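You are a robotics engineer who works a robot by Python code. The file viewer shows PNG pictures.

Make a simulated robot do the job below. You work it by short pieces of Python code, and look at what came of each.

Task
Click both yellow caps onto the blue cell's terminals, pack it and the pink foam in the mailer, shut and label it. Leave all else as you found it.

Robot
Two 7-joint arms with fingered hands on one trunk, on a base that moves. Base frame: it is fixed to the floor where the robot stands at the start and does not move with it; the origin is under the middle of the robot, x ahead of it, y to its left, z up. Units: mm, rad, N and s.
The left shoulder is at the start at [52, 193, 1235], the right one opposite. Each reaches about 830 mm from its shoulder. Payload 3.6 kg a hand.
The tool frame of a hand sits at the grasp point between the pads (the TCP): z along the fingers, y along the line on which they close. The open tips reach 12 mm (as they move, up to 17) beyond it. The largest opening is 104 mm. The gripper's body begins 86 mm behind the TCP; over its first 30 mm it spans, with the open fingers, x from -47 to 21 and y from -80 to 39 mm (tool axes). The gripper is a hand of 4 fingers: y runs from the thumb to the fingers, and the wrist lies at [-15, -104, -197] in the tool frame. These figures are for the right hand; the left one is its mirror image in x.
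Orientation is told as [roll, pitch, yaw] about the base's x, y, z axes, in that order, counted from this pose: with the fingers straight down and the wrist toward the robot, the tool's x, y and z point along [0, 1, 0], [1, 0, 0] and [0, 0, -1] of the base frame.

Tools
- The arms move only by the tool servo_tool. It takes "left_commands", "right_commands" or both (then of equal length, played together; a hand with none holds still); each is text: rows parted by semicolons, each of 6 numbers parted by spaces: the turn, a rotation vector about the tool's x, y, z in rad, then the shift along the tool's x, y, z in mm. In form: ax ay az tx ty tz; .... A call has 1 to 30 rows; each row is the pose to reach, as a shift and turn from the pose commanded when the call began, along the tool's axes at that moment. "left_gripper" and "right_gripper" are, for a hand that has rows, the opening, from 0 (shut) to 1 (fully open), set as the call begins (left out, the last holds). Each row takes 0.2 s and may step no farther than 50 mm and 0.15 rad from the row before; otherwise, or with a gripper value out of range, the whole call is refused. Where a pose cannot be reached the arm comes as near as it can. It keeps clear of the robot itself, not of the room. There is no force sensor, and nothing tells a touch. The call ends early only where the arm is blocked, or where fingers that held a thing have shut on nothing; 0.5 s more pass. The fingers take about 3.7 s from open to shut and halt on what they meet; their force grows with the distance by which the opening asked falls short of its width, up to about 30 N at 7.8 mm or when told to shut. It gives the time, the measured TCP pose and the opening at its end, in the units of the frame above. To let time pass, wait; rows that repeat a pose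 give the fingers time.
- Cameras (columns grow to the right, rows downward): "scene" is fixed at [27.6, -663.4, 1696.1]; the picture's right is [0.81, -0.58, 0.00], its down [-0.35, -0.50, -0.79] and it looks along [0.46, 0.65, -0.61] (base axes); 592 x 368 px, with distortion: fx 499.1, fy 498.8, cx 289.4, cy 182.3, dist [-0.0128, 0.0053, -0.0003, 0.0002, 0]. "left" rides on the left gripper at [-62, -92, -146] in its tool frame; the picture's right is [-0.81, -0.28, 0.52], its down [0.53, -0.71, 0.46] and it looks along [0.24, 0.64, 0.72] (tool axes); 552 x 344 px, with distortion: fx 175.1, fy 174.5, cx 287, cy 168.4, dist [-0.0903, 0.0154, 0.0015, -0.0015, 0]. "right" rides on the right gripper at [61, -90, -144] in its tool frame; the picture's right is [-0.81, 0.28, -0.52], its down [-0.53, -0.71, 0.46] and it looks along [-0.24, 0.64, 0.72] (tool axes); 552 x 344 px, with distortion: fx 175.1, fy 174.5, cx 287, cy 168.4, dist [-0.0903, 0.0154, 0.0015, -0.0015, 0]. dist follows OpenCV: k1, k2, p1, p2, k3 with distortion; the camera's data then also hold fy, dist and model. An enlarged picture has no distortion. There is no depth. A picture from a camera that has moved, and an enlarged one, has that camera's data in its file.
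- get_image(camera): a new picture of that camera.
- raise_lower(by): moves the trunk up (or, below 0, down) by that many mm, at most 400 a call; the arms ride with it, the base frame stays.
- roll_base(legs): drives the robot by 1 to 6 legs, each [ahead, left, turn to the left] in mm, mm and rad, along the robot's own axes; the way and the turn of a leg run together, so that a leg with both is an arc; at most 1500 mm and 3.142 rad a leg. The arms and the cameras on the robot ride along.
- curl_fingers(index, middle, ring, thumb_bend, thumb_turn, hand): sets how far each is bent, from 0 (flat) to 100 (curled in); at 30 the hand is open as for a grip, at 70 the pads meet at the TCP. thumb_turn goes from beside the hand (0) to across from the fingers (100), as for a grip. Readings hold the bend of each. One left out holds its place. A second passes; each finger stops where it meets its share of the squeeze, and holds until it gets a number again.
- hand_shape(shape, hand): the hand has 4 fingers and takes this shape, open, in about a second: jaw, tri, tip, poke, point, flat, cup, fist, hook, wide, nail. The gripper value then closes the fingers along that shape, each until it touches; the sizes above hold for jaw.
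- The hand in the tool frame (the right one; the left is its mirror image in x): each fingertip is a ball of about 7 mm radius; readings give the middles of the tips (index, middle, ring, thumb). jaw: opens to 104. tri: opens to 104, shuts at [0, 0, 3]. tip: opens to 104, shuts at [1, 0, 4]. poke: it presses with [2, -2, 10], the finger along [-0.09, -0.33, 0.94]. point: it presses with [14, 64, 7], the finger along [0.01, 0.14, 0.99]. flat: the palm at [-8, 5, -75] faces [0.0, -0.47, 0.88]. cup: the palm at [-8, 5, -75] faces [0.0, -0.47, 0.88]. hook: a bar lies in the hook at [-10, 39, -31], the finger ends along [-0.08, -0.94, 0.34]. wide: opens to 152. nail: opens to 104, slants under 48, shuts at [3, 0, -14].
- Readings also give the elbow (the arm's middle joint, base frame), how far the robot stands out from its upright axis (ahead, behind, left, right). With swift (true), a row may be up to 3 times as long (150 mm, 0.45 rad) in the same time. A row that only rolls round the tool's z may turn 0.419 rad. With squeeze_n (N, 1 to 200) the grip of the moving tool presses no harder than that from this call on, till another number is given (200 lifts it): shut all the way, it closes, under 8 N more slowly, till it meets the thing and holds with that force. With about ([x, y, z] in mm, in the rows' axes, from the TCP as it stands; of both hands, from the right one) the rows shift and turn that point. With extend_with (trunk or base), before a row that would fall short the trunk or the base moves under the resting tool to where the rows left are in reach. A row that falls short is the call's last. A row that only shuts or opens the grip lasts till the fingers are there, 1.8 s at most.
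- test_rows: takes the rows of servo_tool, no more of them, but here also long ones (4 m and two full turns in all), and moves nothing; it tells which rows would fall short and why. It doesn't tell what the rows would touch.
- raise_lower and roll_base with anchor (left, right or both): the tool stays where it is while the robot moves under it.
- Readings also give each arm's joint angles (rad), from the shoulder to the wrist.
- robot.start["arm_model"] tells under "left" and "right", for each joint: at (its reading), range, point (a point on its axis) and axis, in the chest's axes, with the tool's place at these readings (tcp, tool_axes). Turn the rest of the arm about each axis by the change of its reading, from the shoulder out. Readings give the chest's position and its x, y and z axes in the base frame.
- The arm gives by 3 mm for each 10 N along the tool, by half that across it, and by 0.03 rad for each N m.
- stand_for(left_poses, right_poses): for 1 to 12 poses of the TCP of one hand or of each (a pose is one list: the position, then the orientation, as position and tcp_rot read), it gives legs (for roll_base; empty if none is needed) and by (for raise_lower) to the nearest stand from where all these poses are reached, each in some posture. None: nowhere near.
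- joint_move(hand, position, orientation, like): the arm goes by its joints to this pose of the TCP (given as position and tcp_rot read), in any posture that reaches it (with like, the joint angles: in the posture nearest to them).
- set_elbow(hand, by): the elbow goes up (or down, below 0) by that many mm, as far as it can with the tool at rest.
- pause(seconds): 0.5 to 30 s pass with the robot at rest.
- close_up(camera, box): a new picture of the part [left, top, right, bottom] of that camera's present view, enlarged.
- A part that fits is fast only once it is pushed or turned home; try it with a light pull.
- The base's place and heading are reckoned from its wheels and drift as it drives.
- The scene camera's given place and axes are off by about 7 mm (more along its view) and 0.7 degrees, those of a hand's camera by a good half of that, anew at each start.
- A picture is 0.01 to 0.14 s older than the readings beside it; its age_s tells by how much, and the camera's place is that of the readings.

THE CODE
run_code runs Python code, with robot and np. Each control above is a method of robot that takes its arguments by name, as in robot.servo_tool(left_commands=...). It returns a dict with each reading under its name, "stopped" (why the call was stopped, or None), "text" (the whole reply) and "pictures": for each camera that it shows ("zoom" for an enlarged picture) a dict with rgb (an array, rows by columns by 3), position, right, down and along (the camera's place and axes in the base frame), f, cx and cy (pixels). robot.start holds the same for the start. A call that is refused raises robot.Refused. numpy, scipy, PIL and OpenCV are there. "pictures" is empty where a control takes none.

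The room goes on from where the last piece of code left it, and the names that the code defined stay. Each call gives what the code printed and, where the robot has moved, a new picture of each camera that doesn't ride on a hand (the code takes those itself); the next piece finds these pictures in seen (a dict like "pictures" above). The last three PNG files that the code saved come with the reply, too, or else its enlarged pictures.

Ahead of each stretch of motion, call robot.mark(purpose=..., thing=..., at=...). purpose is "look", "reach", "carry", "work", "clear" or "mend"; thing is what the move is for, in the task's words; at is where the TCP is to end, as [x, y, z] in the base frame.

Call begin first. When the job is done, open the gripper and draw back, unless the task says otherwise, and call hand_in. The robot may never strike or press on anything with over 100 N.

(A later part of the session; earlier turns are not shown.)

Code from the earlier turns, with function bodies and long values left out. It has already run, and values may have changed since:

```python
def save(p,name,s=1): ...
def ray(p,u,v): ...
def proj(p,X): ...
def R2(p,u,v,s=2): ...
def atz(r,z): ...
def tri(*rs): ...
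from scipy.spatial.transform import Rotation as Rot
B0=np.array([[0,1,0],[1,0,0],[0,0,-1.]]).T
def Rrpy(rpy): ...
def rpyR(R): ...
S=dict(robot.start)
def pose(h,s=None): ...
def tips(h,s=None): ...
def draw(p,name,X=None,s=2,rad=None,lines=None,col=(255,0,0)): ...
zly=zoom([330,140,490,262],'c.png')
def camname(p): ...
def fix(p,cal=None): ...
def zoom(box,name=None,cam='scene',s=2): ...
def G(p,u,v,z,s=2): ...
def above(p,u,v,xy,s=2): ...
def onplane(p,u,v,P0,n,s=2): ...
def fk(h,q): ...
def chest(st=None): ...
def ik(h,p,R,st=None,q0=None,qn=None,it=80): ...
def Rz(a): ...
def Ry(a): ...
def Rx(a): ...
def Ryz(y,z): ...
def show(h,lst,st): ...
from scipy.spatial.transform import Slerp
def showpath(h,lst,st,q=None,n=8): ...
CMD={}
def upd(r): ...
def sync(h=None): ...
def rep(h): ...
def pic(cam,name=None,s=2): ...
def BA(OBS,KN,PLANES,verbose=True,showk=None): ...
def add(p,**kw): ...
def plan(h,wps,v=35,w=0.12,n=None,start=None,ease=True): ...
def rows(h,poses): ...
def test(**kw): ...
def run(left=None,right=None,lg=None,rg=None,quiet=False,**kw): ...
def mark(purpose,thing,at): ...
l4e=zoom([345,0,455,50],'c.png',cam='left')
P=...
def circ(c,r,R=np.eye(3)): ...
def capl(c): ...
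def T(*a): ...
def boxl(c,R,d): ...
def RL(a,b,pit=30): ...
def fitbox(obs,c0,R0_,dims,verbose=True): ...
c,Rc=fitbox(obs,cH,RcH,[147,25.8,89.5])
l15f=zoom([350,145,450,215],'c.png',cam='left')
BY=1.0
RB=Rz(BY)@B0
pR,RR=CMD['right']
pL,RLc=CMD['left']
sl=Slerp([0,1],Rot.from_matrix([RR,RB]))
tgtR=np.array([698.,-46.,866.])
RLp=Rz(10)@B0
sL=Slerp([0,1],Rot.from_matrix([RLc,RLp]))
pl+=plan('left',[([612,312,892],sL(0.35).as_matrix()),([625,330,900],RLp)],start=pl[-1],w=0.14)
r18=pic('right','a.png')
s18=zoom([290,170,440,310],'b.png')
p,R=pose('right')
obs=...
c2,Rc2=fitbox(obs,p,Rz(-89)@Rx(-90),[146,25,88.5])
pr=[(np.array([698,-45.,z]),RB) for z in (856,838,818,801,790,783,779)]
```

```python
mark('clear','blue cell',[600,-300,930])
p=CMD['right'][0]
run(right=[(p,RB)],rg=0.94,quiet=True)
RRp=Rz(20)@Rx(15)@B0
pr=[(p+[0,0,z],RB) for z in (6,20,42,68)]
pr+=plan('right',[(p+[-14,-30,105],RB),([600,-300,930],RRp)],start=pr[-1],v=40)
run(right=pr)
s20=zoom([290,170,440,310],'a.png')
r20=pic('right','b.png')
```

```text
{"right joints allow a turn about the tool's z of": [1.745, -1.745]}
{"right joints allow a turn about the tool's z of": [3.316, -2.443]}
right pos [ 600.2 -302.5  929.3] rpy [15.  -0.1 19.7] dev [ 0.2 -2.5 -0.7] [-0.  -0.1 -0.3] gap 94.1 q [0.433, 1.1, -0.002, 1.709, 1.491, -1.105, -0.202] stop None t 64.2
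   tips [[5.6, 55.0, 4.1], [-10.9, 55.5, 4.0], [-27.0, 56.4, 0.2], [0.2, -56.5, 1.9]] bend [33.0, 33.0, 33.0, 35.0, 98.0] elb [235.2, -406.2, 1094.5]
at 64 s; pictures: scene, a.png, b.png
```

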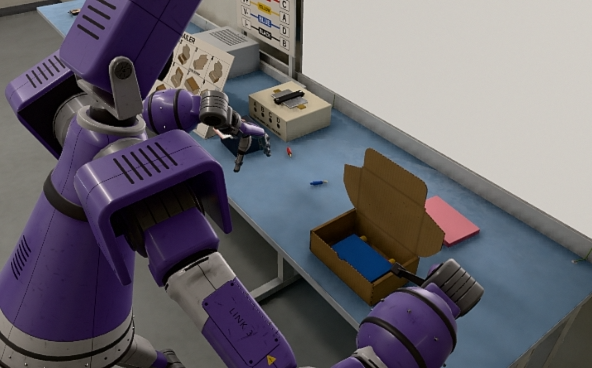

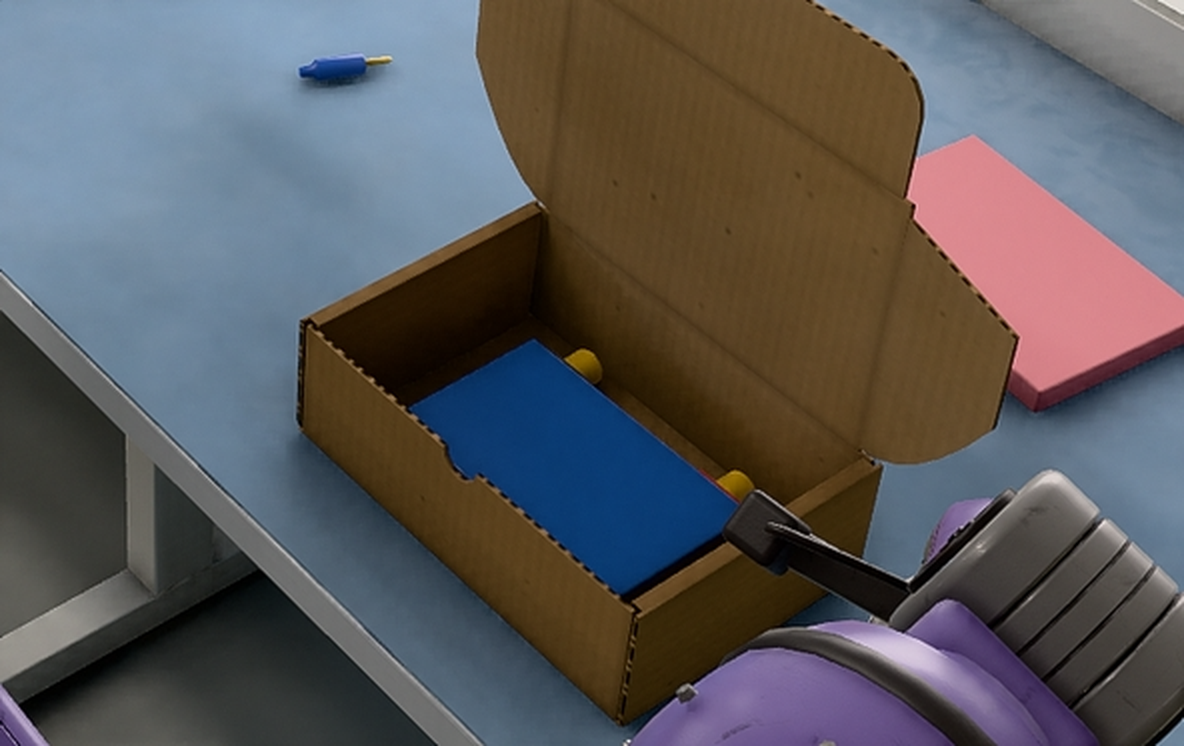

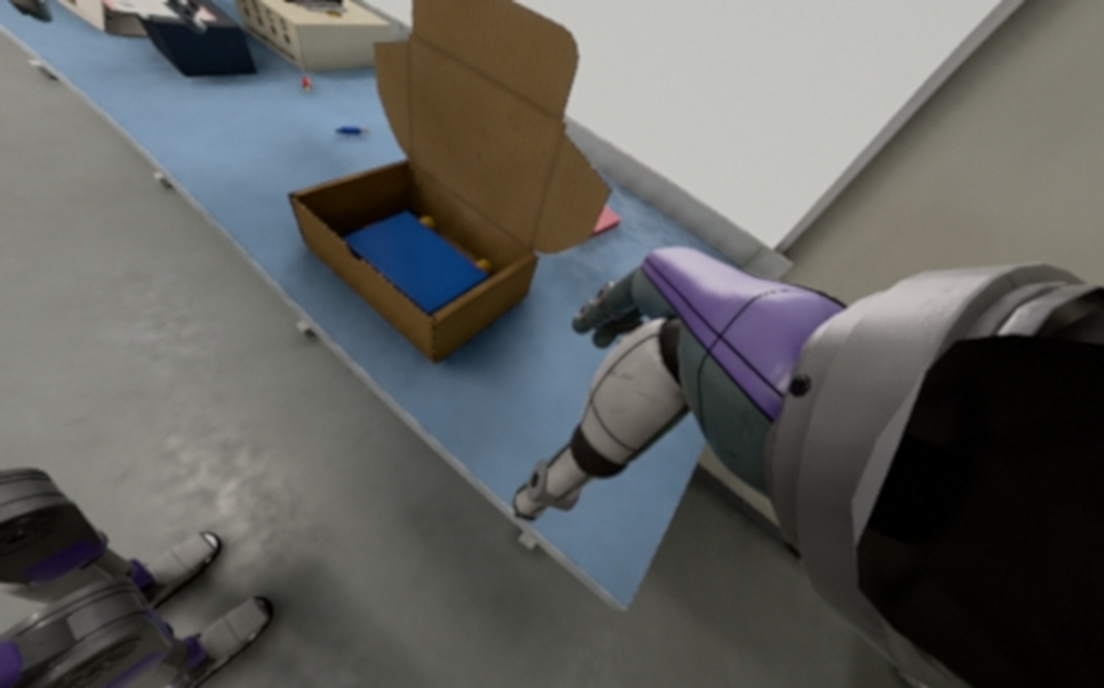

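```python
fa=T((l15f,490,294),(l4e,443,419))[0];fb=T((l15f,824,208),(zly,756,339),(l4e,153,406))[0];fc=T((l15f,533,526),(zly,1020,546))[0];fd=T((l15f,263,604),(zly,831,634))[0]
print(fa,fb,fc,fd,G(l15f,490,294,774),G(l4e,443,419,774),np.linalg.norm(fc-fd),np.linalg.norm(fb-fc))
print(above(l4e,444,475,G(l4e,443,419,774)),above(l15f,454,257,G(l15f,490,294,774)))
FC=np.array([995.5,-60.5,767.3]);FY=-6.3;RF=Rz(FY)@B0
lidpts=np.array([[775,y,z] for y in np.linspace(-145,50,14) for z in np.linspace(832,1038,12)]+[[773,y,z] for y in np.linspace(55,117,5) for z in np.linspace(850,960,6)])
def clear(pts,obst=lidpts):
    e,w=pts[3],pts[5];u=(e-w)/np.linalg.norm(e-w);m=1e9
    for d,r in [(0,52),(40,45),(80,52),(120,58),(160,56),(200,48),(245,50),(290,55)]:
        m=min(m,np.linalg.norm(obst-(w+u*d),axis=1).min()-r)
    return round(m)
gF=FC+RF[:,0]*40;gF[2]=772
for st in [(400,60,0,0),(420,100,0,0),(400,130,-0.3,0),(380,200,-0.44,0),(420,170,-0.3,0),(420,200,-0.44,0),(420,240,-0.6,0)]:
    for qn in ([0.6,0.35,-0.2,1.6,0,-0.8,0],[0.6,0.7,-0.5,1.6,0,-0.8,0]):
        q,e,pts=ik('left',gF,RF,st,qn=qn);print(st,q.round(2),round(e,1),pts[3].round(),clear(pts))
```

```text
[941.372  35.66  778.285] [1059.672   17.411  774.597] [1039.963 -150.493  775.641] [ 927.626 -138.634  775.788] [946.805  26.458 774.   ] [948.345  30.17  774.   ] 112.9618621370592 169.06017698150563
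[948.54   30.336 759.489] [946.664  26.34  759.8  ]
(400, 60, 0, 0) [ 1.04 -0.27 -0.53  0.81 -0.2  -0.94  0.58] 0.0 [ 655.  156. 1017.] -29
(400, 60, 0, 0) [ 1.12 -0.17 -0.82  0.81  0.01 -0.95  0.74] 0.0 [ 672.  179. 1025.] -17
(420, 100, 0, 0) [ 1.03 -0.34 -0.56  0.77 -0.28 -0.95  0.66] 0.0 [ 667.  173. 1021.] -20
(420, 100, 0, 0) [ 1.11 -0.25 -0.85  0.77 -0.07 -0.97  0.82] 0.0 [ 685.  193. 1028.] -13
(400, 130, -0.3, 0) [ 0.99 -0.1  -0.48  0.98 -0.23 -1.07  0.75] 0.0 [683. 198. 997.] -30
(400, 130, -0.3, 0) [ 1.08  0.03 -0.78  0.98 -0.02 -1.09  0.94] 0.0 [ 711.  223. 1010.] -17
(380, 200, -0.44, 0) [ 1.15 -0.13 -0.41  0.69 -0.29 -0.98  0.87] 0.0 [ 698.  205. 1033.] -9
(380, 200, -0.44, 0) [ 1.2  -0.04 -0.73  0.69 -0.05 -1.    1.01] 0.0 [ 716.  219. 1041.] -1
(420, 170, -0.3, 0) [ 1.01 -0.18 -0.51  0.91 -0.3  -1.07  0.83] 0.0 [ 697.  211. 1005.] -24
(420, 170, -0.3, 0) [ 1.1  -0.07 -0.81  0.91 -0.08 -1.1   1.  ] 0.0 [ 723.  232. 1016.] -9
(420, 200, -0.44, 0) [ 1.   -0.1  -0.47  0.96 -0.3  -1.12  0.89] 0.0 [711. 225. 999.] -21
(420, 200, -0.44, 0) [ 1.09  0.02 -0.78  0.96 -0.07 -1.15  1.07] 0.0 [ 741.  245. 1012.] -1
(420, 240, -0.6, 0) [ 1.   -0.03 -0.42  0.98 -0.3  -1.16  0.96] 0.0 [727. 238. 997.] -13
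(420, 240, -0.6, 0) [ 1.08  0.11 -0.73  0.98 -0.06 -1.19  1.14] 0.0 [ 760.  257. 1012.] 9
at 64 s; pictures: none, as the robot has not moved
```

```python
RFr=Rz(FY)@Rx(-6)@B0
gF=FC+RF[:,0]*48;gF[2]=772
for st in [(420,150,-0.3,0),(400,200,-0.44,0),(420,240,-0.44,0),(420,280,-0.6,0),(420,320,-0.7,0),(400,280,-0.7,0),(420,200,-0.44,60),(420,260,-0.7,60)]:
    for qn in ([0.6,0.5,-0.4,1.6,0,-0.8,0],[0.6,1.0,-0.8,1.6,0,-0.8,0],[0.6,1.2,-1.5,1.6,0,-0.8,0]):
        q,e,pts=ik('left',gF,RFr,st,qn=qn);print(st,q.round(2),round(e,1),pts[3].round(),clear(pts))
print(G(r20,215,540,30),G(r20,265,603,30),S['stands out'])
print('wall',G(r20,700,470,0),G(r20,795,552,0),G(r20,625,608,760))
```

```text
(420, 150, -0.3, 0) [ 0.97  0.01 -0.65  1.1  -0.06 -1.07  0.9 ] 0.0 [707. 248. 989.] -11
(420, 150, -0.3, 0) [ 1.12  0.15 -1.02  1.1   0.16 -1.06  1.15] 0.0 [ 746.  273. 1016.] 13
(420, 150, -0.3, 0) [ 1.31  0.22 -1.41  1.1   0.37 -1.    1.4 ] 0.0 [ 780.  282. 1055.] 33
(400, 200, -0.44, 0) [ 1.04  0.03 -0.61  0.97 -0.07 -1.04  0.97] 0.0 [ 717.  254. 1004.] -2
(400, 200, -0.44, 0) [ 1.17  0.16 -0.99  0.97  0.17 -1.03  1.2 ] 0.0 [ 752.  274. 1029.] 17
(400, 200, -0.44, 0) [ 1.35  0.23 -1.4   0.97  0.42 -0.97  1.43] 0.0 [ 782.  279. 1065.] 36
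(420, 240, -0.44, 0) [ 1.08 -0.07 -0.64  0.86 -0.13 -1.03  1.04] 0.0 [ 730.  263. 1015.] 6
(420, 240, -0.44, 0) [ 1.2   0.04 -1.01  0.86  0.13 -1.03  1.25] 0.0 [ 761.  278. 1035.] 22
(420, 240, -0.44, 0) [ 1.36  0.1  -1.41  0.86  0.4  -0.98  1.46] 0.0 [ 788.  282. 1066.] 38
(420, 280, -0.6, 0) [ 1.08  0.01 -0.59  0.89 -0.13 -1.07  1.12] 0.0 [ 747.  275. 1013.] 13
(420, 280, -0.6, 0) [ 1.2   0.13 -0.98  0.89  0.14 -1.07  1.33] 0.0 [ 780.  288. 1036.] 30
(420, 280, -0.6, 0) [ 1.37  0.2  -1.4   0.89  0.42 -1.02  1.54] 0.0 [ 808.  288. 1069.] 46
(420, 320, -0.7, 0) [ 1.13  0.02 -0.57  0.79 -0.15 -1.05  1.17] 0.0 [ 756.  278. 1025.] 19
(420, 320, -0.7, 0) [ 1.24  0.13 -0.96  0.79  0.14 -1.05  1.36] 0.0 [ 785.  287. 1045.] 33
(420, 320, -0.7, 0) [ 1.39  0.2  -1.4   0.79  0.45 -1.    1.56] 0.0 [ 809.  286. 1075.] 48
(400, 280, -0.7, 0) [ 1.06  0.13 -0.53  0.94 -0.09 -1.08  1.11] 0.0 [ 745.  274. 1010.] 12
(400, 280, -0.7, 0) [ 1.18  0.27 -0.94  0.94  0.18 -1.07  1.33] 0.0 [ 781.  288. 1036.] 31
(400, 280, -0.7, 0) [ 1.37  0.34 -1.39  0.94  0.45 -1.01  1.56] 0.0 [ 810.  287. 1073.] 48
(420, 200, -0.44, 60) [ 1.   -0.03 -0.6   0.78 -0.18 -0.86  1.05] 0.0 [ 720.  241. 1057.] 11
(420, 200, -0.44, 60) [ 1.11  0.07 -0.98  0.78  0.06 -0.87  1.26] 0.0 [ 748.  256. 1074.] 25
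(420, 200, -0.44, 60) [ 1.26  0.13 -1.41  0.78  0.32 -0.84  1.48] 0.0 [ 775.  258. 1100.] 40
(420, 260, -0.7, 60) [ 0.97  0.12 -0.53  0.87 -0.17 -0.94  1.18] 0.0 [ 747.  264. 1051.] 19
(420, 260, -0.7, 60) [ 1.09  0.24 -0.94  0.87  0.08 -0.95  1.4 ] 0.0 [ 781.  275. 1073.] 37
(420, 260, -0.7, 60) [ 1.26  0.31 -1.39  0.87  0.34 -0.91  1.64] 0.0 [ 810.  272. 1105.] 54
[232.926 155.165  30.   ] [233.429 -36.475  30.   ] [554.0, 260.0, 518.0, 560.0]
wall [1276.721 -757.812    0.   ] [ 1259.146 -1197.101     0.   ] [ 577.026 -442.45   760.   ]
at 64 s; pictures: none, as the robot has not moved
```

```python
def goto(x,y,th):
    x0,y0,t0=S['robot x, y, heading'];d=th-t0
    v=Rot.from_euler('z',-(t0+d/2)).as_matrix()[:2,:2]@np.array([x-x0,y-y0])/np.sinc(d/2/np.pi)
    r=upd(robot.roll_base(legs=[[float(v[0]),float(v[1]),float(d)]]));sync()
    print(S['robot x, y, heading'],r['stopped']);rep('left');rep('right')
mark('reach','pink foam',[952,230,900])
goto(400,280,-0.6)
l21=pic('left','a.png')
```

```text
[400.0, 283.1, -0.597] None
left pos [943.5 241.7 902.1] rpy [ -0.1   0.  -24. ] dev [0. 0. 0.] [0. 0. 0.] gap 103.0 q [0.756, 0.962, -0.574, 2.068, 0.513, -1.335, 0.932] stop None t 67.5
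   tips [[-6.1, 54.2, 3.2], [10.7, 58.7, 3.2], [28.9, 58.9, 0.6], [-1.0, -60.6, 2.1]] bend [33.0, 30.0, 30.0, 30.0, 97.0] elb [763.4, 573.3, 1067.6]
right pos [ 571.2 -267.7  929.3] rpy [ 15.   -0.1 -13.6] dev [0. 0. 0.] [0. 0. 0.] gap 94.1 q [0.438, 1.098, -0.005, 1.705, 1.496, -1.11, -0.213] stop None t 67.5
   tips [[5.6, 55.0, 4.1], [-10.9, 55.5, 4.0], [-27.0, 56.4, 0.2], [0.2, -56.5, 1.9]] bend [33.0, 33.0, 33.0, 35.0, 98.0] elb [212.1, -152.7, 1092.1]
at 67 s; pictures: scene, a.png
```

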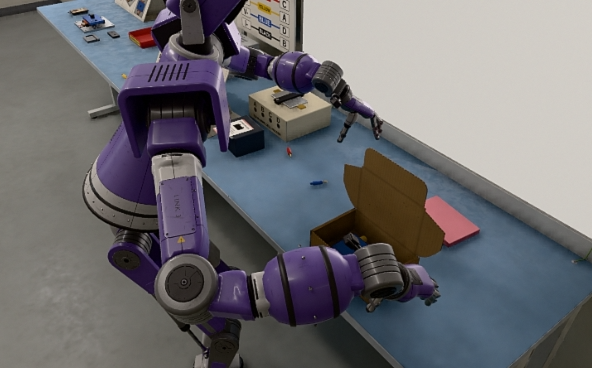

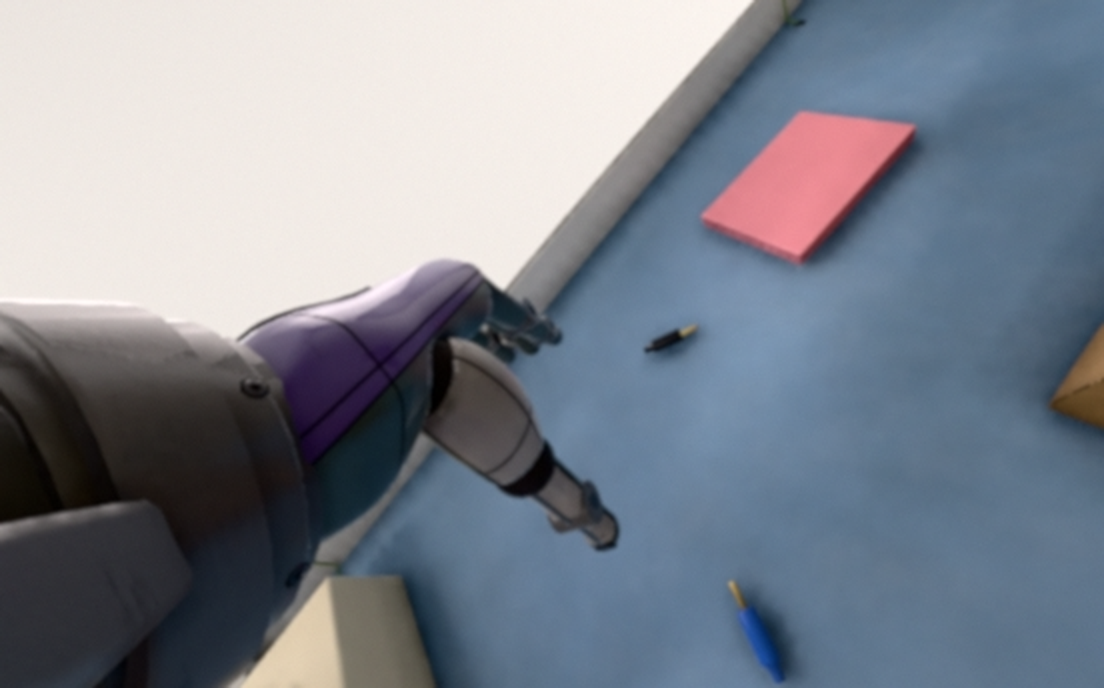

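```python
F=np.array([G(l21,*uv,774) for uv in [(803,257),(701,216),(799,110),(916,126)]]);print(F,F.mean(0),G(l21,731,582,764),P['blue tip'],G(l21,1050,405,760.5))
FC=F.mean(0);v=(F[1]-F[2]+F[0]-F[3]);FY=np.degrees(np.arctan2(-v[0],v[1]));print(FY,np.linalg.norm(F[0]-F[1]),np.linalg.norm(F[2]-F[3]))
RF=Rz(FY)@B0;RFr=Rz(FY)@Rx(-4)@B0
gF=FC+RF[:,0]*38;gF[2]=772
mark('reach','pink foam',gF)
upd(robot.hand_shape(shape='wide',hand='left'));rep('left')
pl=plan('left',[(gF+[0,70,85],Rz(-4)@RFr),(gF+[0,0,34],RFr)])
test(left=pl+[(gF,RFr)])
```

```text
[[ 942.453   27.17   774.   ]
 [1058.928   13.484  774.   ]
 [1043.176 -156.434  774.   ]
 [ 926.904 -140.146  774.   ]] [992.865 -63.981 774.   ] [849.23 265.7  764.  ] [851.173 270.086 763.9  ] [773.909  62.902 760.5  ]
-5.302832214549045 117.27633424719369 117.40785090072234
left pos [945.2 241.4 901.3] rpy [ -0.1   0.  -24. ] dev [ 1.7 -0.3 -0.8] [0. 0. 0.] gap 148.6 q [0.756, 0.962, -0.574, 2.068, 0.511, -1.335, 0.932] stop None t 68.4
   tips [[-5.6, 82.0, -12.8], [9.9, 82.0, -11.9], [27.2, 79.6, -12.7], [0.7, -83.4, -13.5]] bend [15.0, 17.0, 16.0, 0.0, 100.0] elb [763.4, 573.3, 1067.6]
every row is in reach
left fingertips at the last pose, as now bent (base frame): [[1079.0, -39.0, 784.0], [1081.0, -22.0, 783.0], [1080.0, -6.0, 782.0], [915.0, -18.0, 785.0]]
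at 68 s; pictures: scene
```

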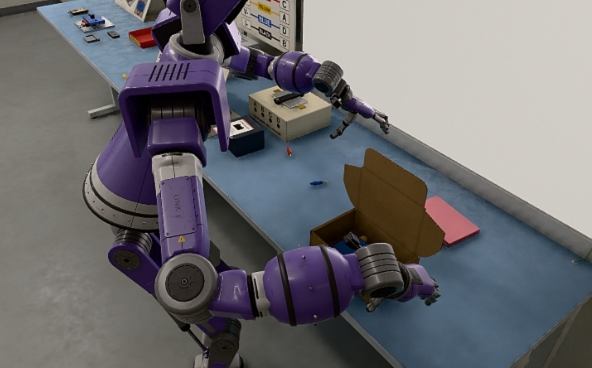

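```python
def armpts(h):
    cp,cR=chest();return fk(h,S[h+'_joint angles'])[2]@cR.T+cp
run(left=pl,lg=0.87)
print('clear',clear(armpts('left')))
l22=pic('left');draw(fix(l22),'a.png',tips('left'),rad=7)
s22=zoom([330,120,490,255]);draw(fix(s22),'b.png',tips('left'),rad=7)
```

```text
{"left joints allow a turn about the tool's z of": [1.047, -0.175]}
left pos [998.4 -26.2 805.8] rpy [-4.   0.1 -5.7] dev [ 2.  -0.1 -0.2] [ 0.1  0.1 -0.4] gap 132.7 q [1.29, -0.003, -0.826, 0.693, 0.059, -1.079, 1.192] stop None t 70.9
   tips [[-6.1, 73.1, -5.2], [10.7, 73.1, -4.5], [27.3, 73.0, -8.5], [-0.6, -74.0, -7.7]] bend [22.0, 22.0, 20.0, 0.0, 100.0] elb [749.6, 255.2, 1059.7]
clear 31
at 71 s; pictures: scene, a.png, b.png
```

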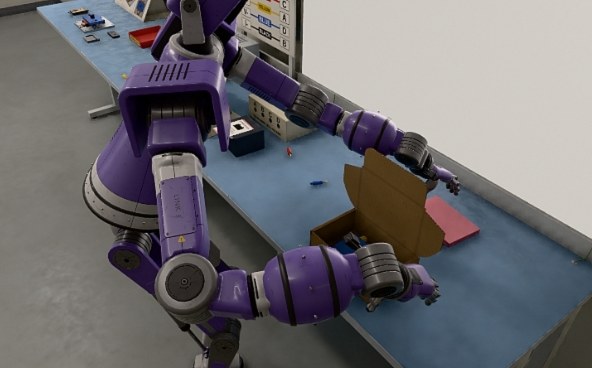

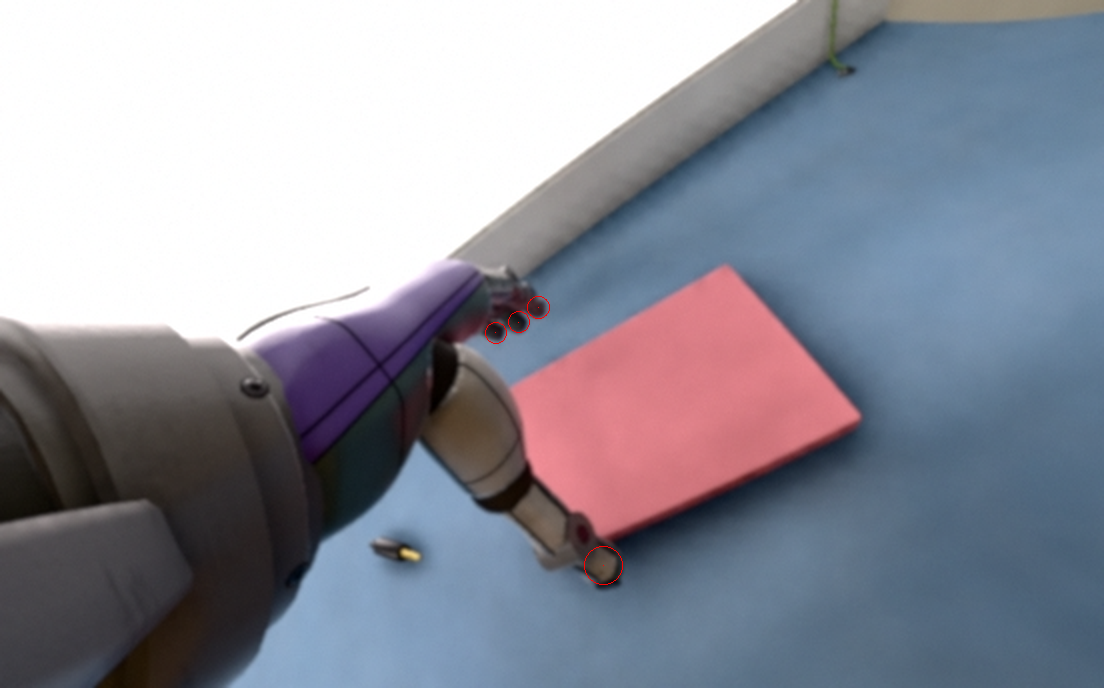

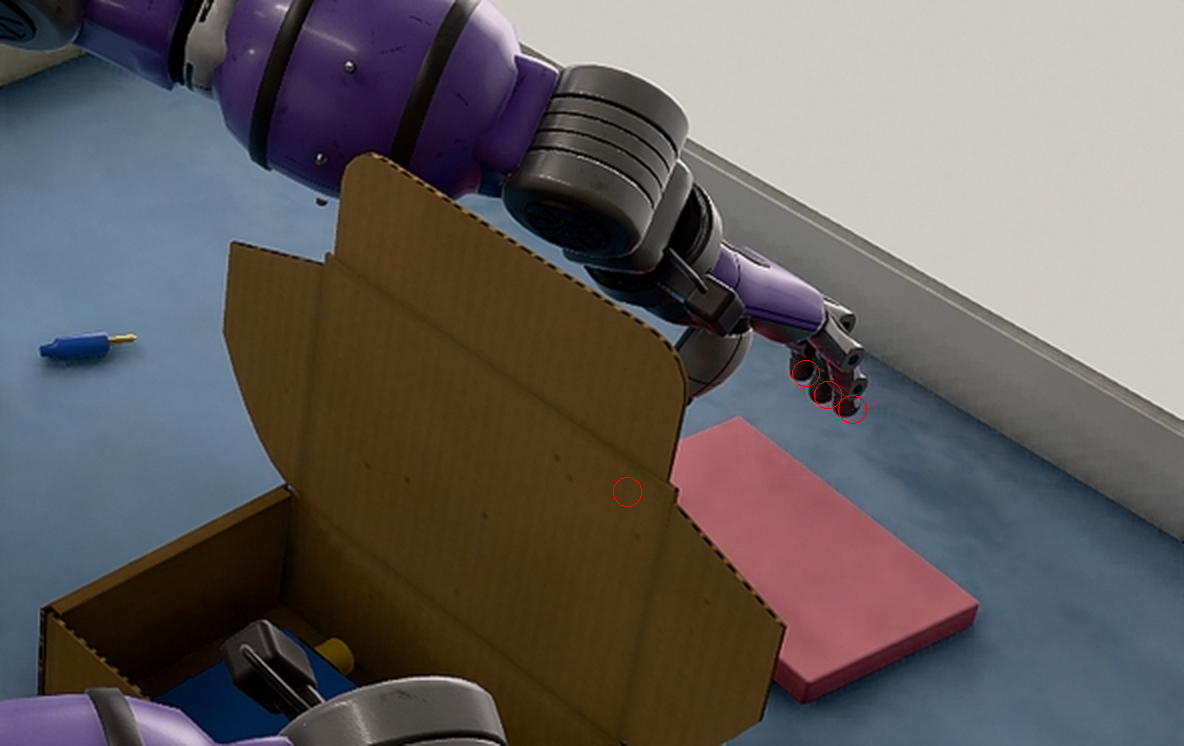

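```python
F2=np.array([G(l22,*uv,774) for uv in [(726,264),(862,417),(620,533),(515,386)]]);print(F2,(F2-CMD['left'][0])@RF)
off=((F2-CMD['left'][0])@RF)[:,1].mean();print(off)
gF=CMD['left'][0]+RF[:,1]*(off-1);gF[2]=767.5
run(left=plan('left',[(gF,RFr)],v=14),lg=0.83)
print('clear',clear(armpts('left')),tips('left'))
l23=zoom([220,120,420,310],cam='left');draw(fix(l23),'a.png',tips('left'),rad=7)
s23=zoom([400,175,490,250]);draw(fix(s23),'b.png',tips('left'),rad=7)
```

```text
[[1041.99  -153.04   774.   ]
 [ 928.268 -141.153  774.   ]
 [ 940.317  -17.49   774.   ]
 [1058.957   11.181  774.   ]] [[-122.137   57.146   32.   ]
 [-120.811  -57.189   32.   ]
 [   3.436  -56.62    32.   ]
 [  42.949   58.862   32.   ]]
0.5498513569871122
{"left joints allow a turn about the tool's z of": [0.698, 0.0]}
left pos [997.8 -27.3 765.4] rpy [-4.   0.1 -5.7] dev [ 1.9 -1.2 -2.1] [ 0.1  0.1 -0.4] gap 126.2 q [1.361, -0.101, -0.958, 0.353, 0.14, -0.853, 1.255] stop None t 72.6
   tips [[-5.7, 69.4, -3.4], [10.8, 70.0, -2.1], [27.9, 71.3, -5.5], [-0.1, -70.0, -3.6]] bend [25.0, 24.0, 22.0, 0.0, 100.0] elb [736.0, 222.9, 1079.6]
clear 18 [[1066.329  -39.585  769.046]
 [1068.539  -23.353  766.61 ]
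 [1071.546   -6.273  768.821]
 [ 928.165  -20.234  769.138]]
at 73 s; pictures: scene, a.png, b.png
```

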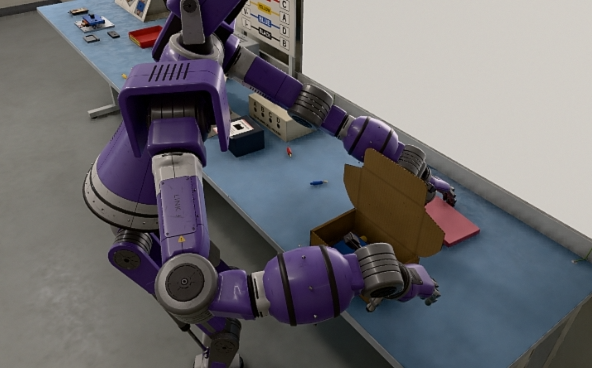

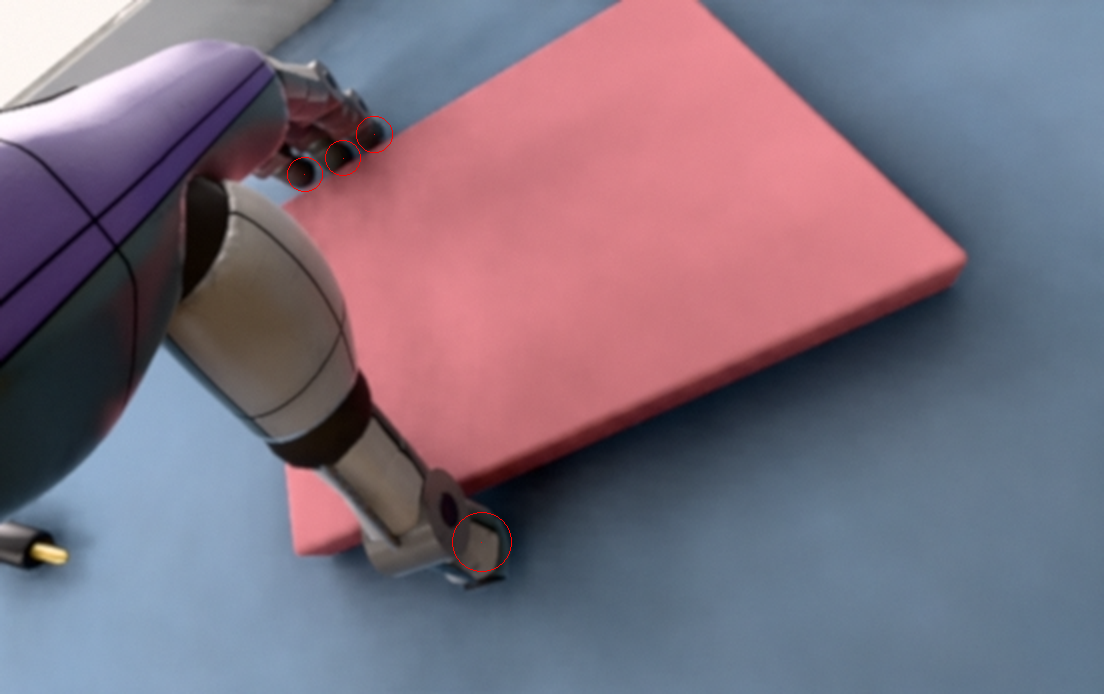

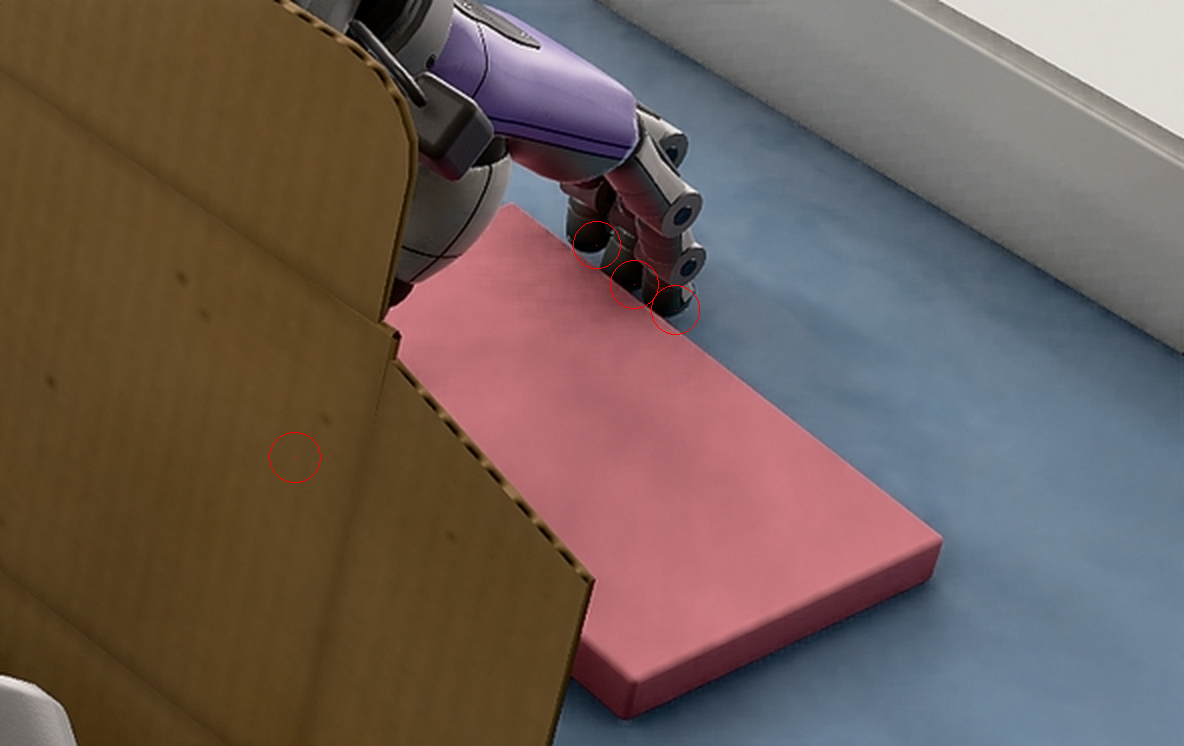

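```python
p=CMD['left'][0]
run(left=[(p+[0,0,z],RFr) for z in (0.7,1.5,2.2,2.6,2.6,2.6)],lg=0.0,squeeze_n=9)
mark('carry','pink foam',[700,-10,830])
p=CMD['left'][0]
run(left=[(p+[0,z*0.2,z],RFr) for z in (5,14,26,36)])
l24=zoom([220,90,440,310],cam='left');draw(fix(l24),'a.png',tips('left'),rad=7)
s24=zoom([400,170,490,245]);draw(fix(s24),'b.png',tips('left'),rad=7)
```

```text
{"left joints allow a turn about the tool's z of": [0.698, 0.0]}
left pos [996.9 -27.7 769.2] rpy [-3.9 -0.3 -5.7] dev [ 1.  -1.6 -0.9] [ 0.1 -0.3 -0.4] gap 114.0 q [1.381, -0.066, -1.141, 0.405, 0.281, -0.876, 1.314] stop None t 75.8
   tips [[-5.7, 63.1, 0.0], [10.7, 62.7, 2.7], [27.6, 63.9, -1.5], [-1.1, -62.6, -0.7]] bend [29.0, 28.0, 28.0, 38.0, 97.0] elb [747.1, 229.3, 1082.2]
{"left joints allow a turn about the tool's z of": [0.873, -0.349]}
left pos [998.4 -18.3 806.6] rpy [-3.9 -0.1 -5.5] dev [2.5 0.6 0.5] [ 0.1 -0.1 -0.2] gap 113.9 q [1.384, 0.103, -1.197, 0.761, 0.346, -1.077, 1.358] stop None t 77.0
   tips [[-5.8, 64.2, -0.6], [10.7, 62.7, 2.7], [27.6, 63.9, -1.5], [0.4, -63.1, -1.3]] bend [28.0, 28.0, 27.0, 38.0, 97.0] elb [776.6, 270.5, 1076.9]
at 77 s; pictures: scene, a.png, b.png
```

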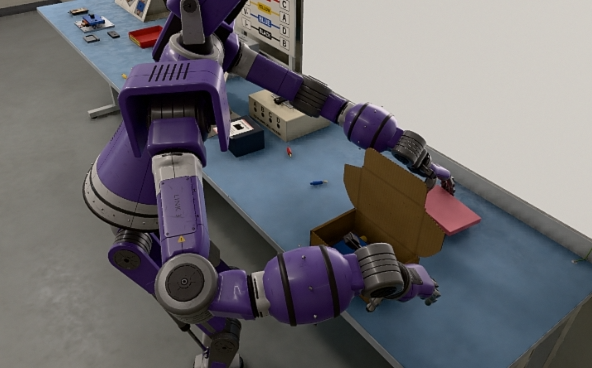

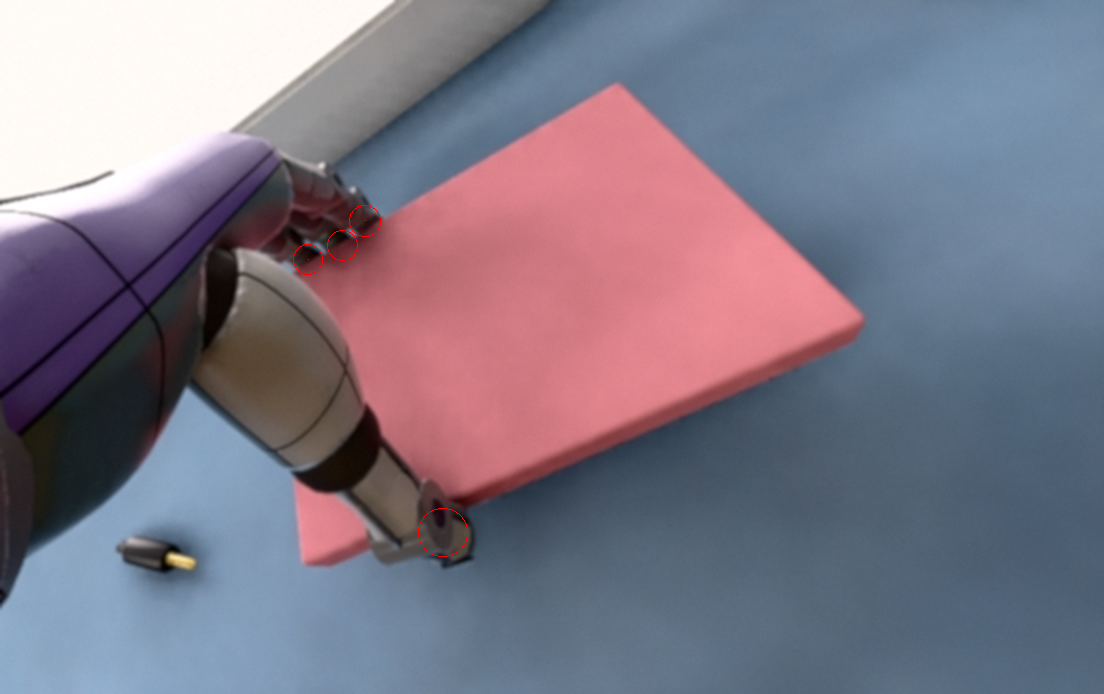

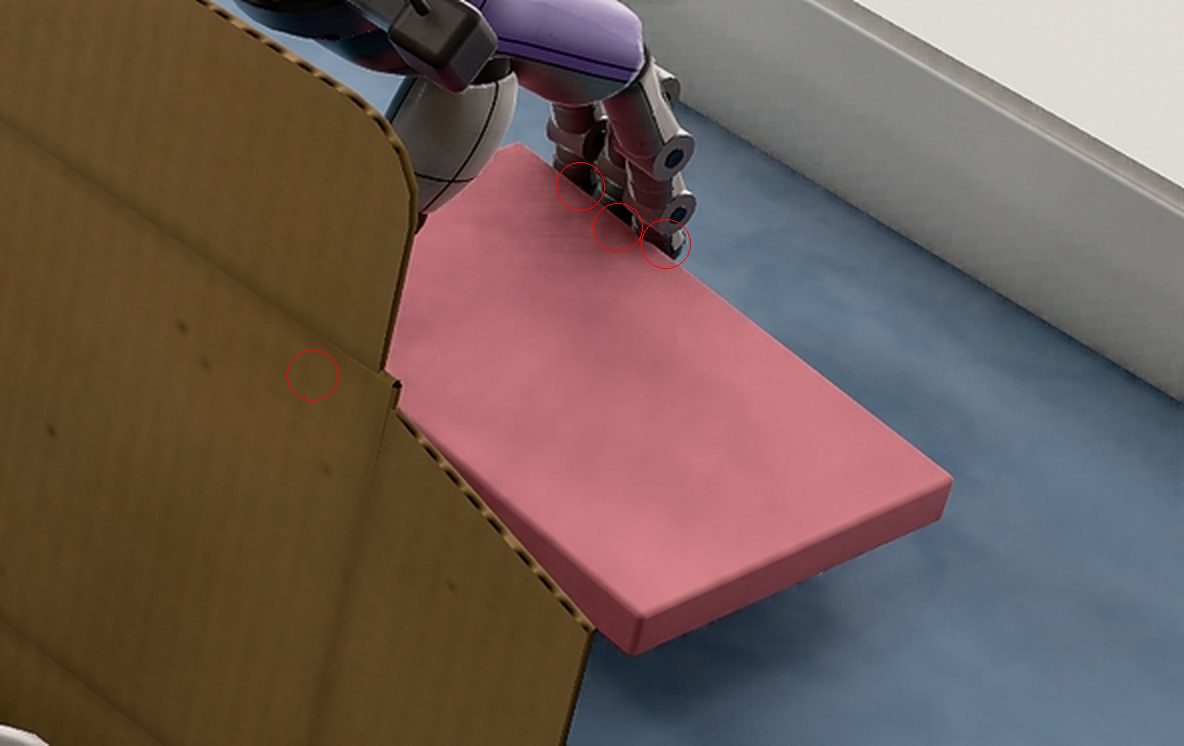

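```python
pl=plan('left',[([990,90,870],Rz(-14)@Rx(-4)@B0),([949,274,885],Rz(-33)@Rx(-4)@B0)])
run(left=pl)
l25=zoom([220,90,440,310],'a.png',cam='left')
if abs(S['left_finger_gap']-114)<4:
    goto(200,10,0)
l26=pic('left','b.png');r26=pic('right','c.png')
```

```text
{"left joints allow a turn about the tool's z of": [3.491, -2.269]}
left pos [949.7 270.8 883.7] rpy [ -4.3   0.2 -33.1] dev [ 0.7 -3.2 -1.3] [-0.2  0.3 -0.1] gap 111.9 q [1.1, 1.283, -1.126, 2.009, 0.71, -0.848, 1.0] stop None t 79.7
   tips [[-6.9, 61.9, 1.7], [11.0, 62.3, 2.6], [26.3, 63.8, -1.9], [0.4, -64.1, -1.0]] bend [29.0, 28.0, 28.0, 38.0, 97.0] elb [783.3, 610.6, 1159.7]
[201.5, 14.8, 0.031] None
left pos [660.3 323.1 882.9] rpy [-4.2  0.2  2.9] dev [0. 0. 0.] [0. 0. 0.] gap 112.0 q [1.101, 1.281, -1.126, 2.007, 0.71, -0.85, 1.0] stop None t 83.2
   tips [[-6.7, 62.5, -0.5], [11.0, 62.3, 2.6], [26.3, 63.8, -1.9], [-0.9, -64.1, -0.4]] bend [29.0, 28.0, 28.0, 38.0, 97.0] elb [322.8, 501.2, 1155.8]
right pos [ 670.3 -335.7  929.1] rpy [14.9 -0.2 22.2] dev [0. 0. 0.] [0. 0. 0.] gap 94.1 q [0.438, 1.096, -0.005, 1.703, 1.494, -1.11, -0.213] stop None t 83.2
   tips [[5.6, 55.0, 4.1], [-10.9, 55.5, 4.0], [-27.0, 56.4, 0.2], [0.2, -56.5, 1.9]] bend [33.0, 33.0, 33.0, 35.0, 98.0] elb [309.7, -453.1, 1094.4]
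at 83 s; pictures: scene, a.png, b.png, c.png
```

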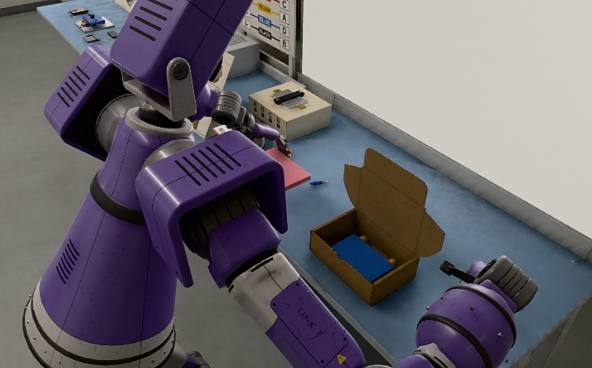

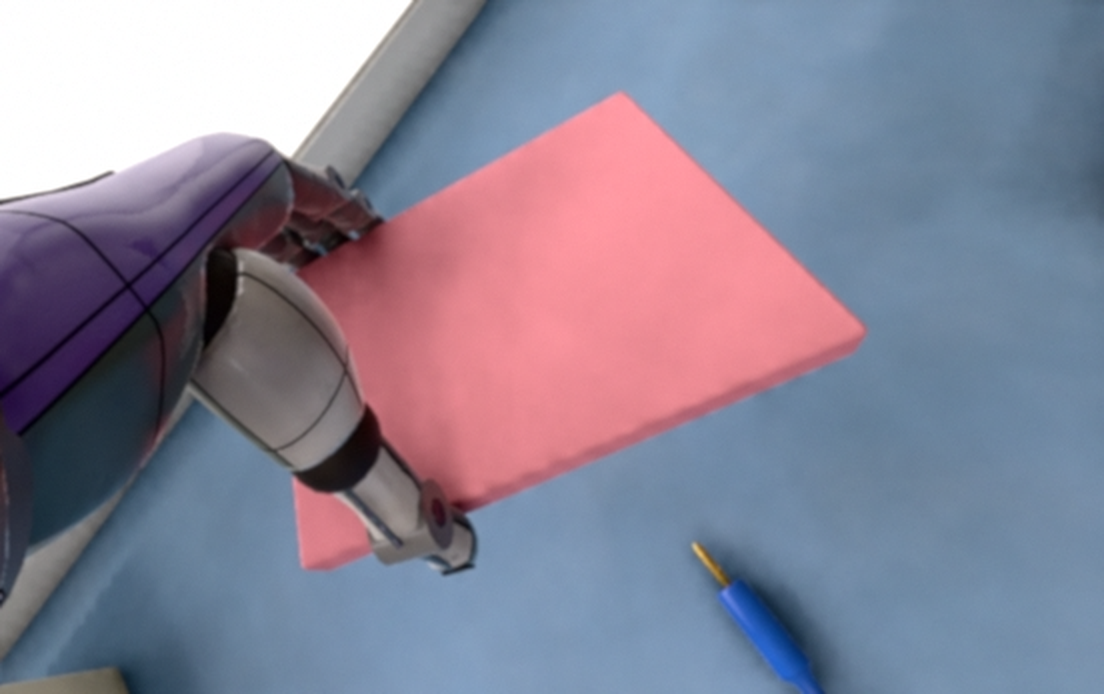

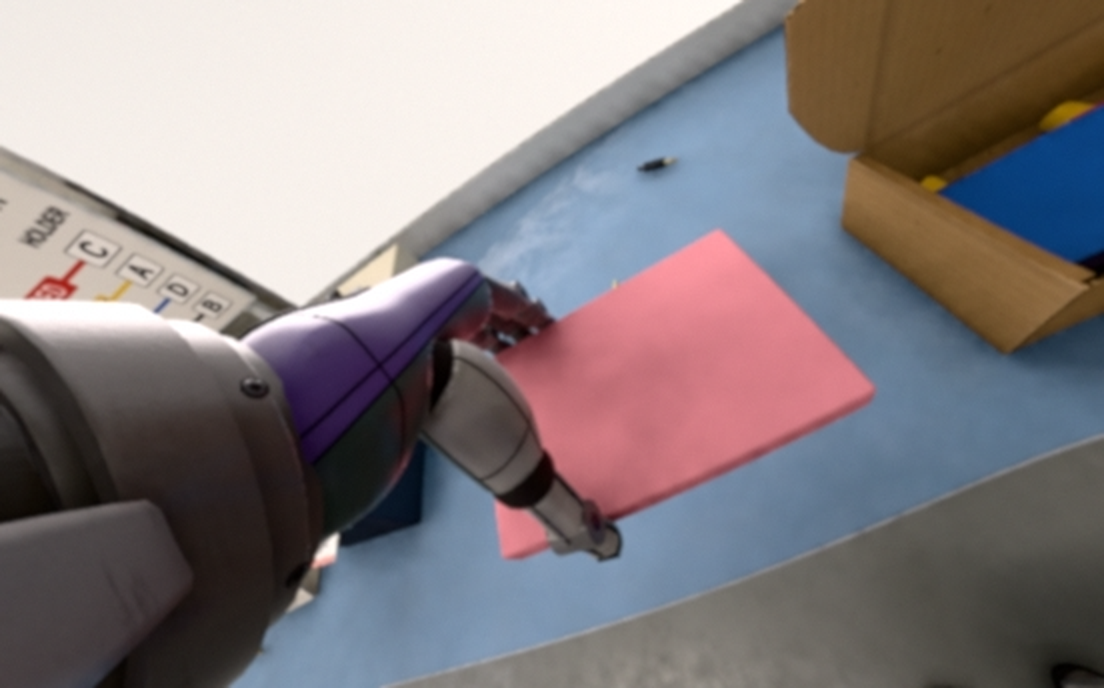

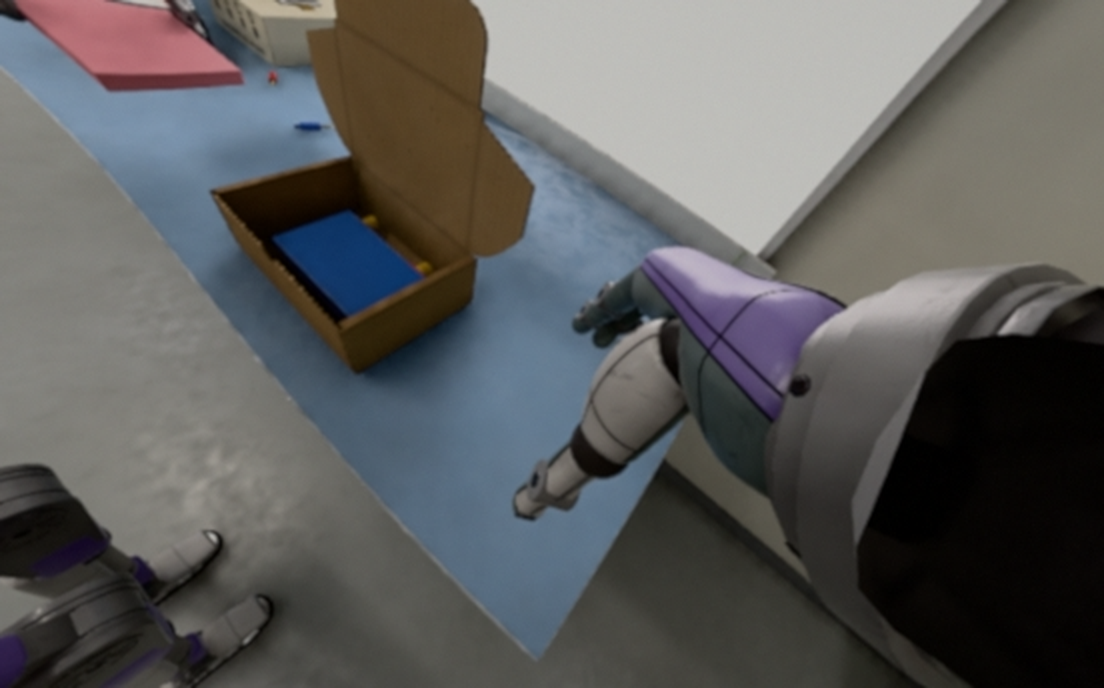

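```python
l27=zoom([380,0,552,185],'a.png',cam='left');r27=zoom([95,0,280,195],'b.png',cam='right');l28=zoom([220,90,440,310],'c.png',cam='left')
```

```text
at 83 s; pictures: a.png, b.png, c.png
```

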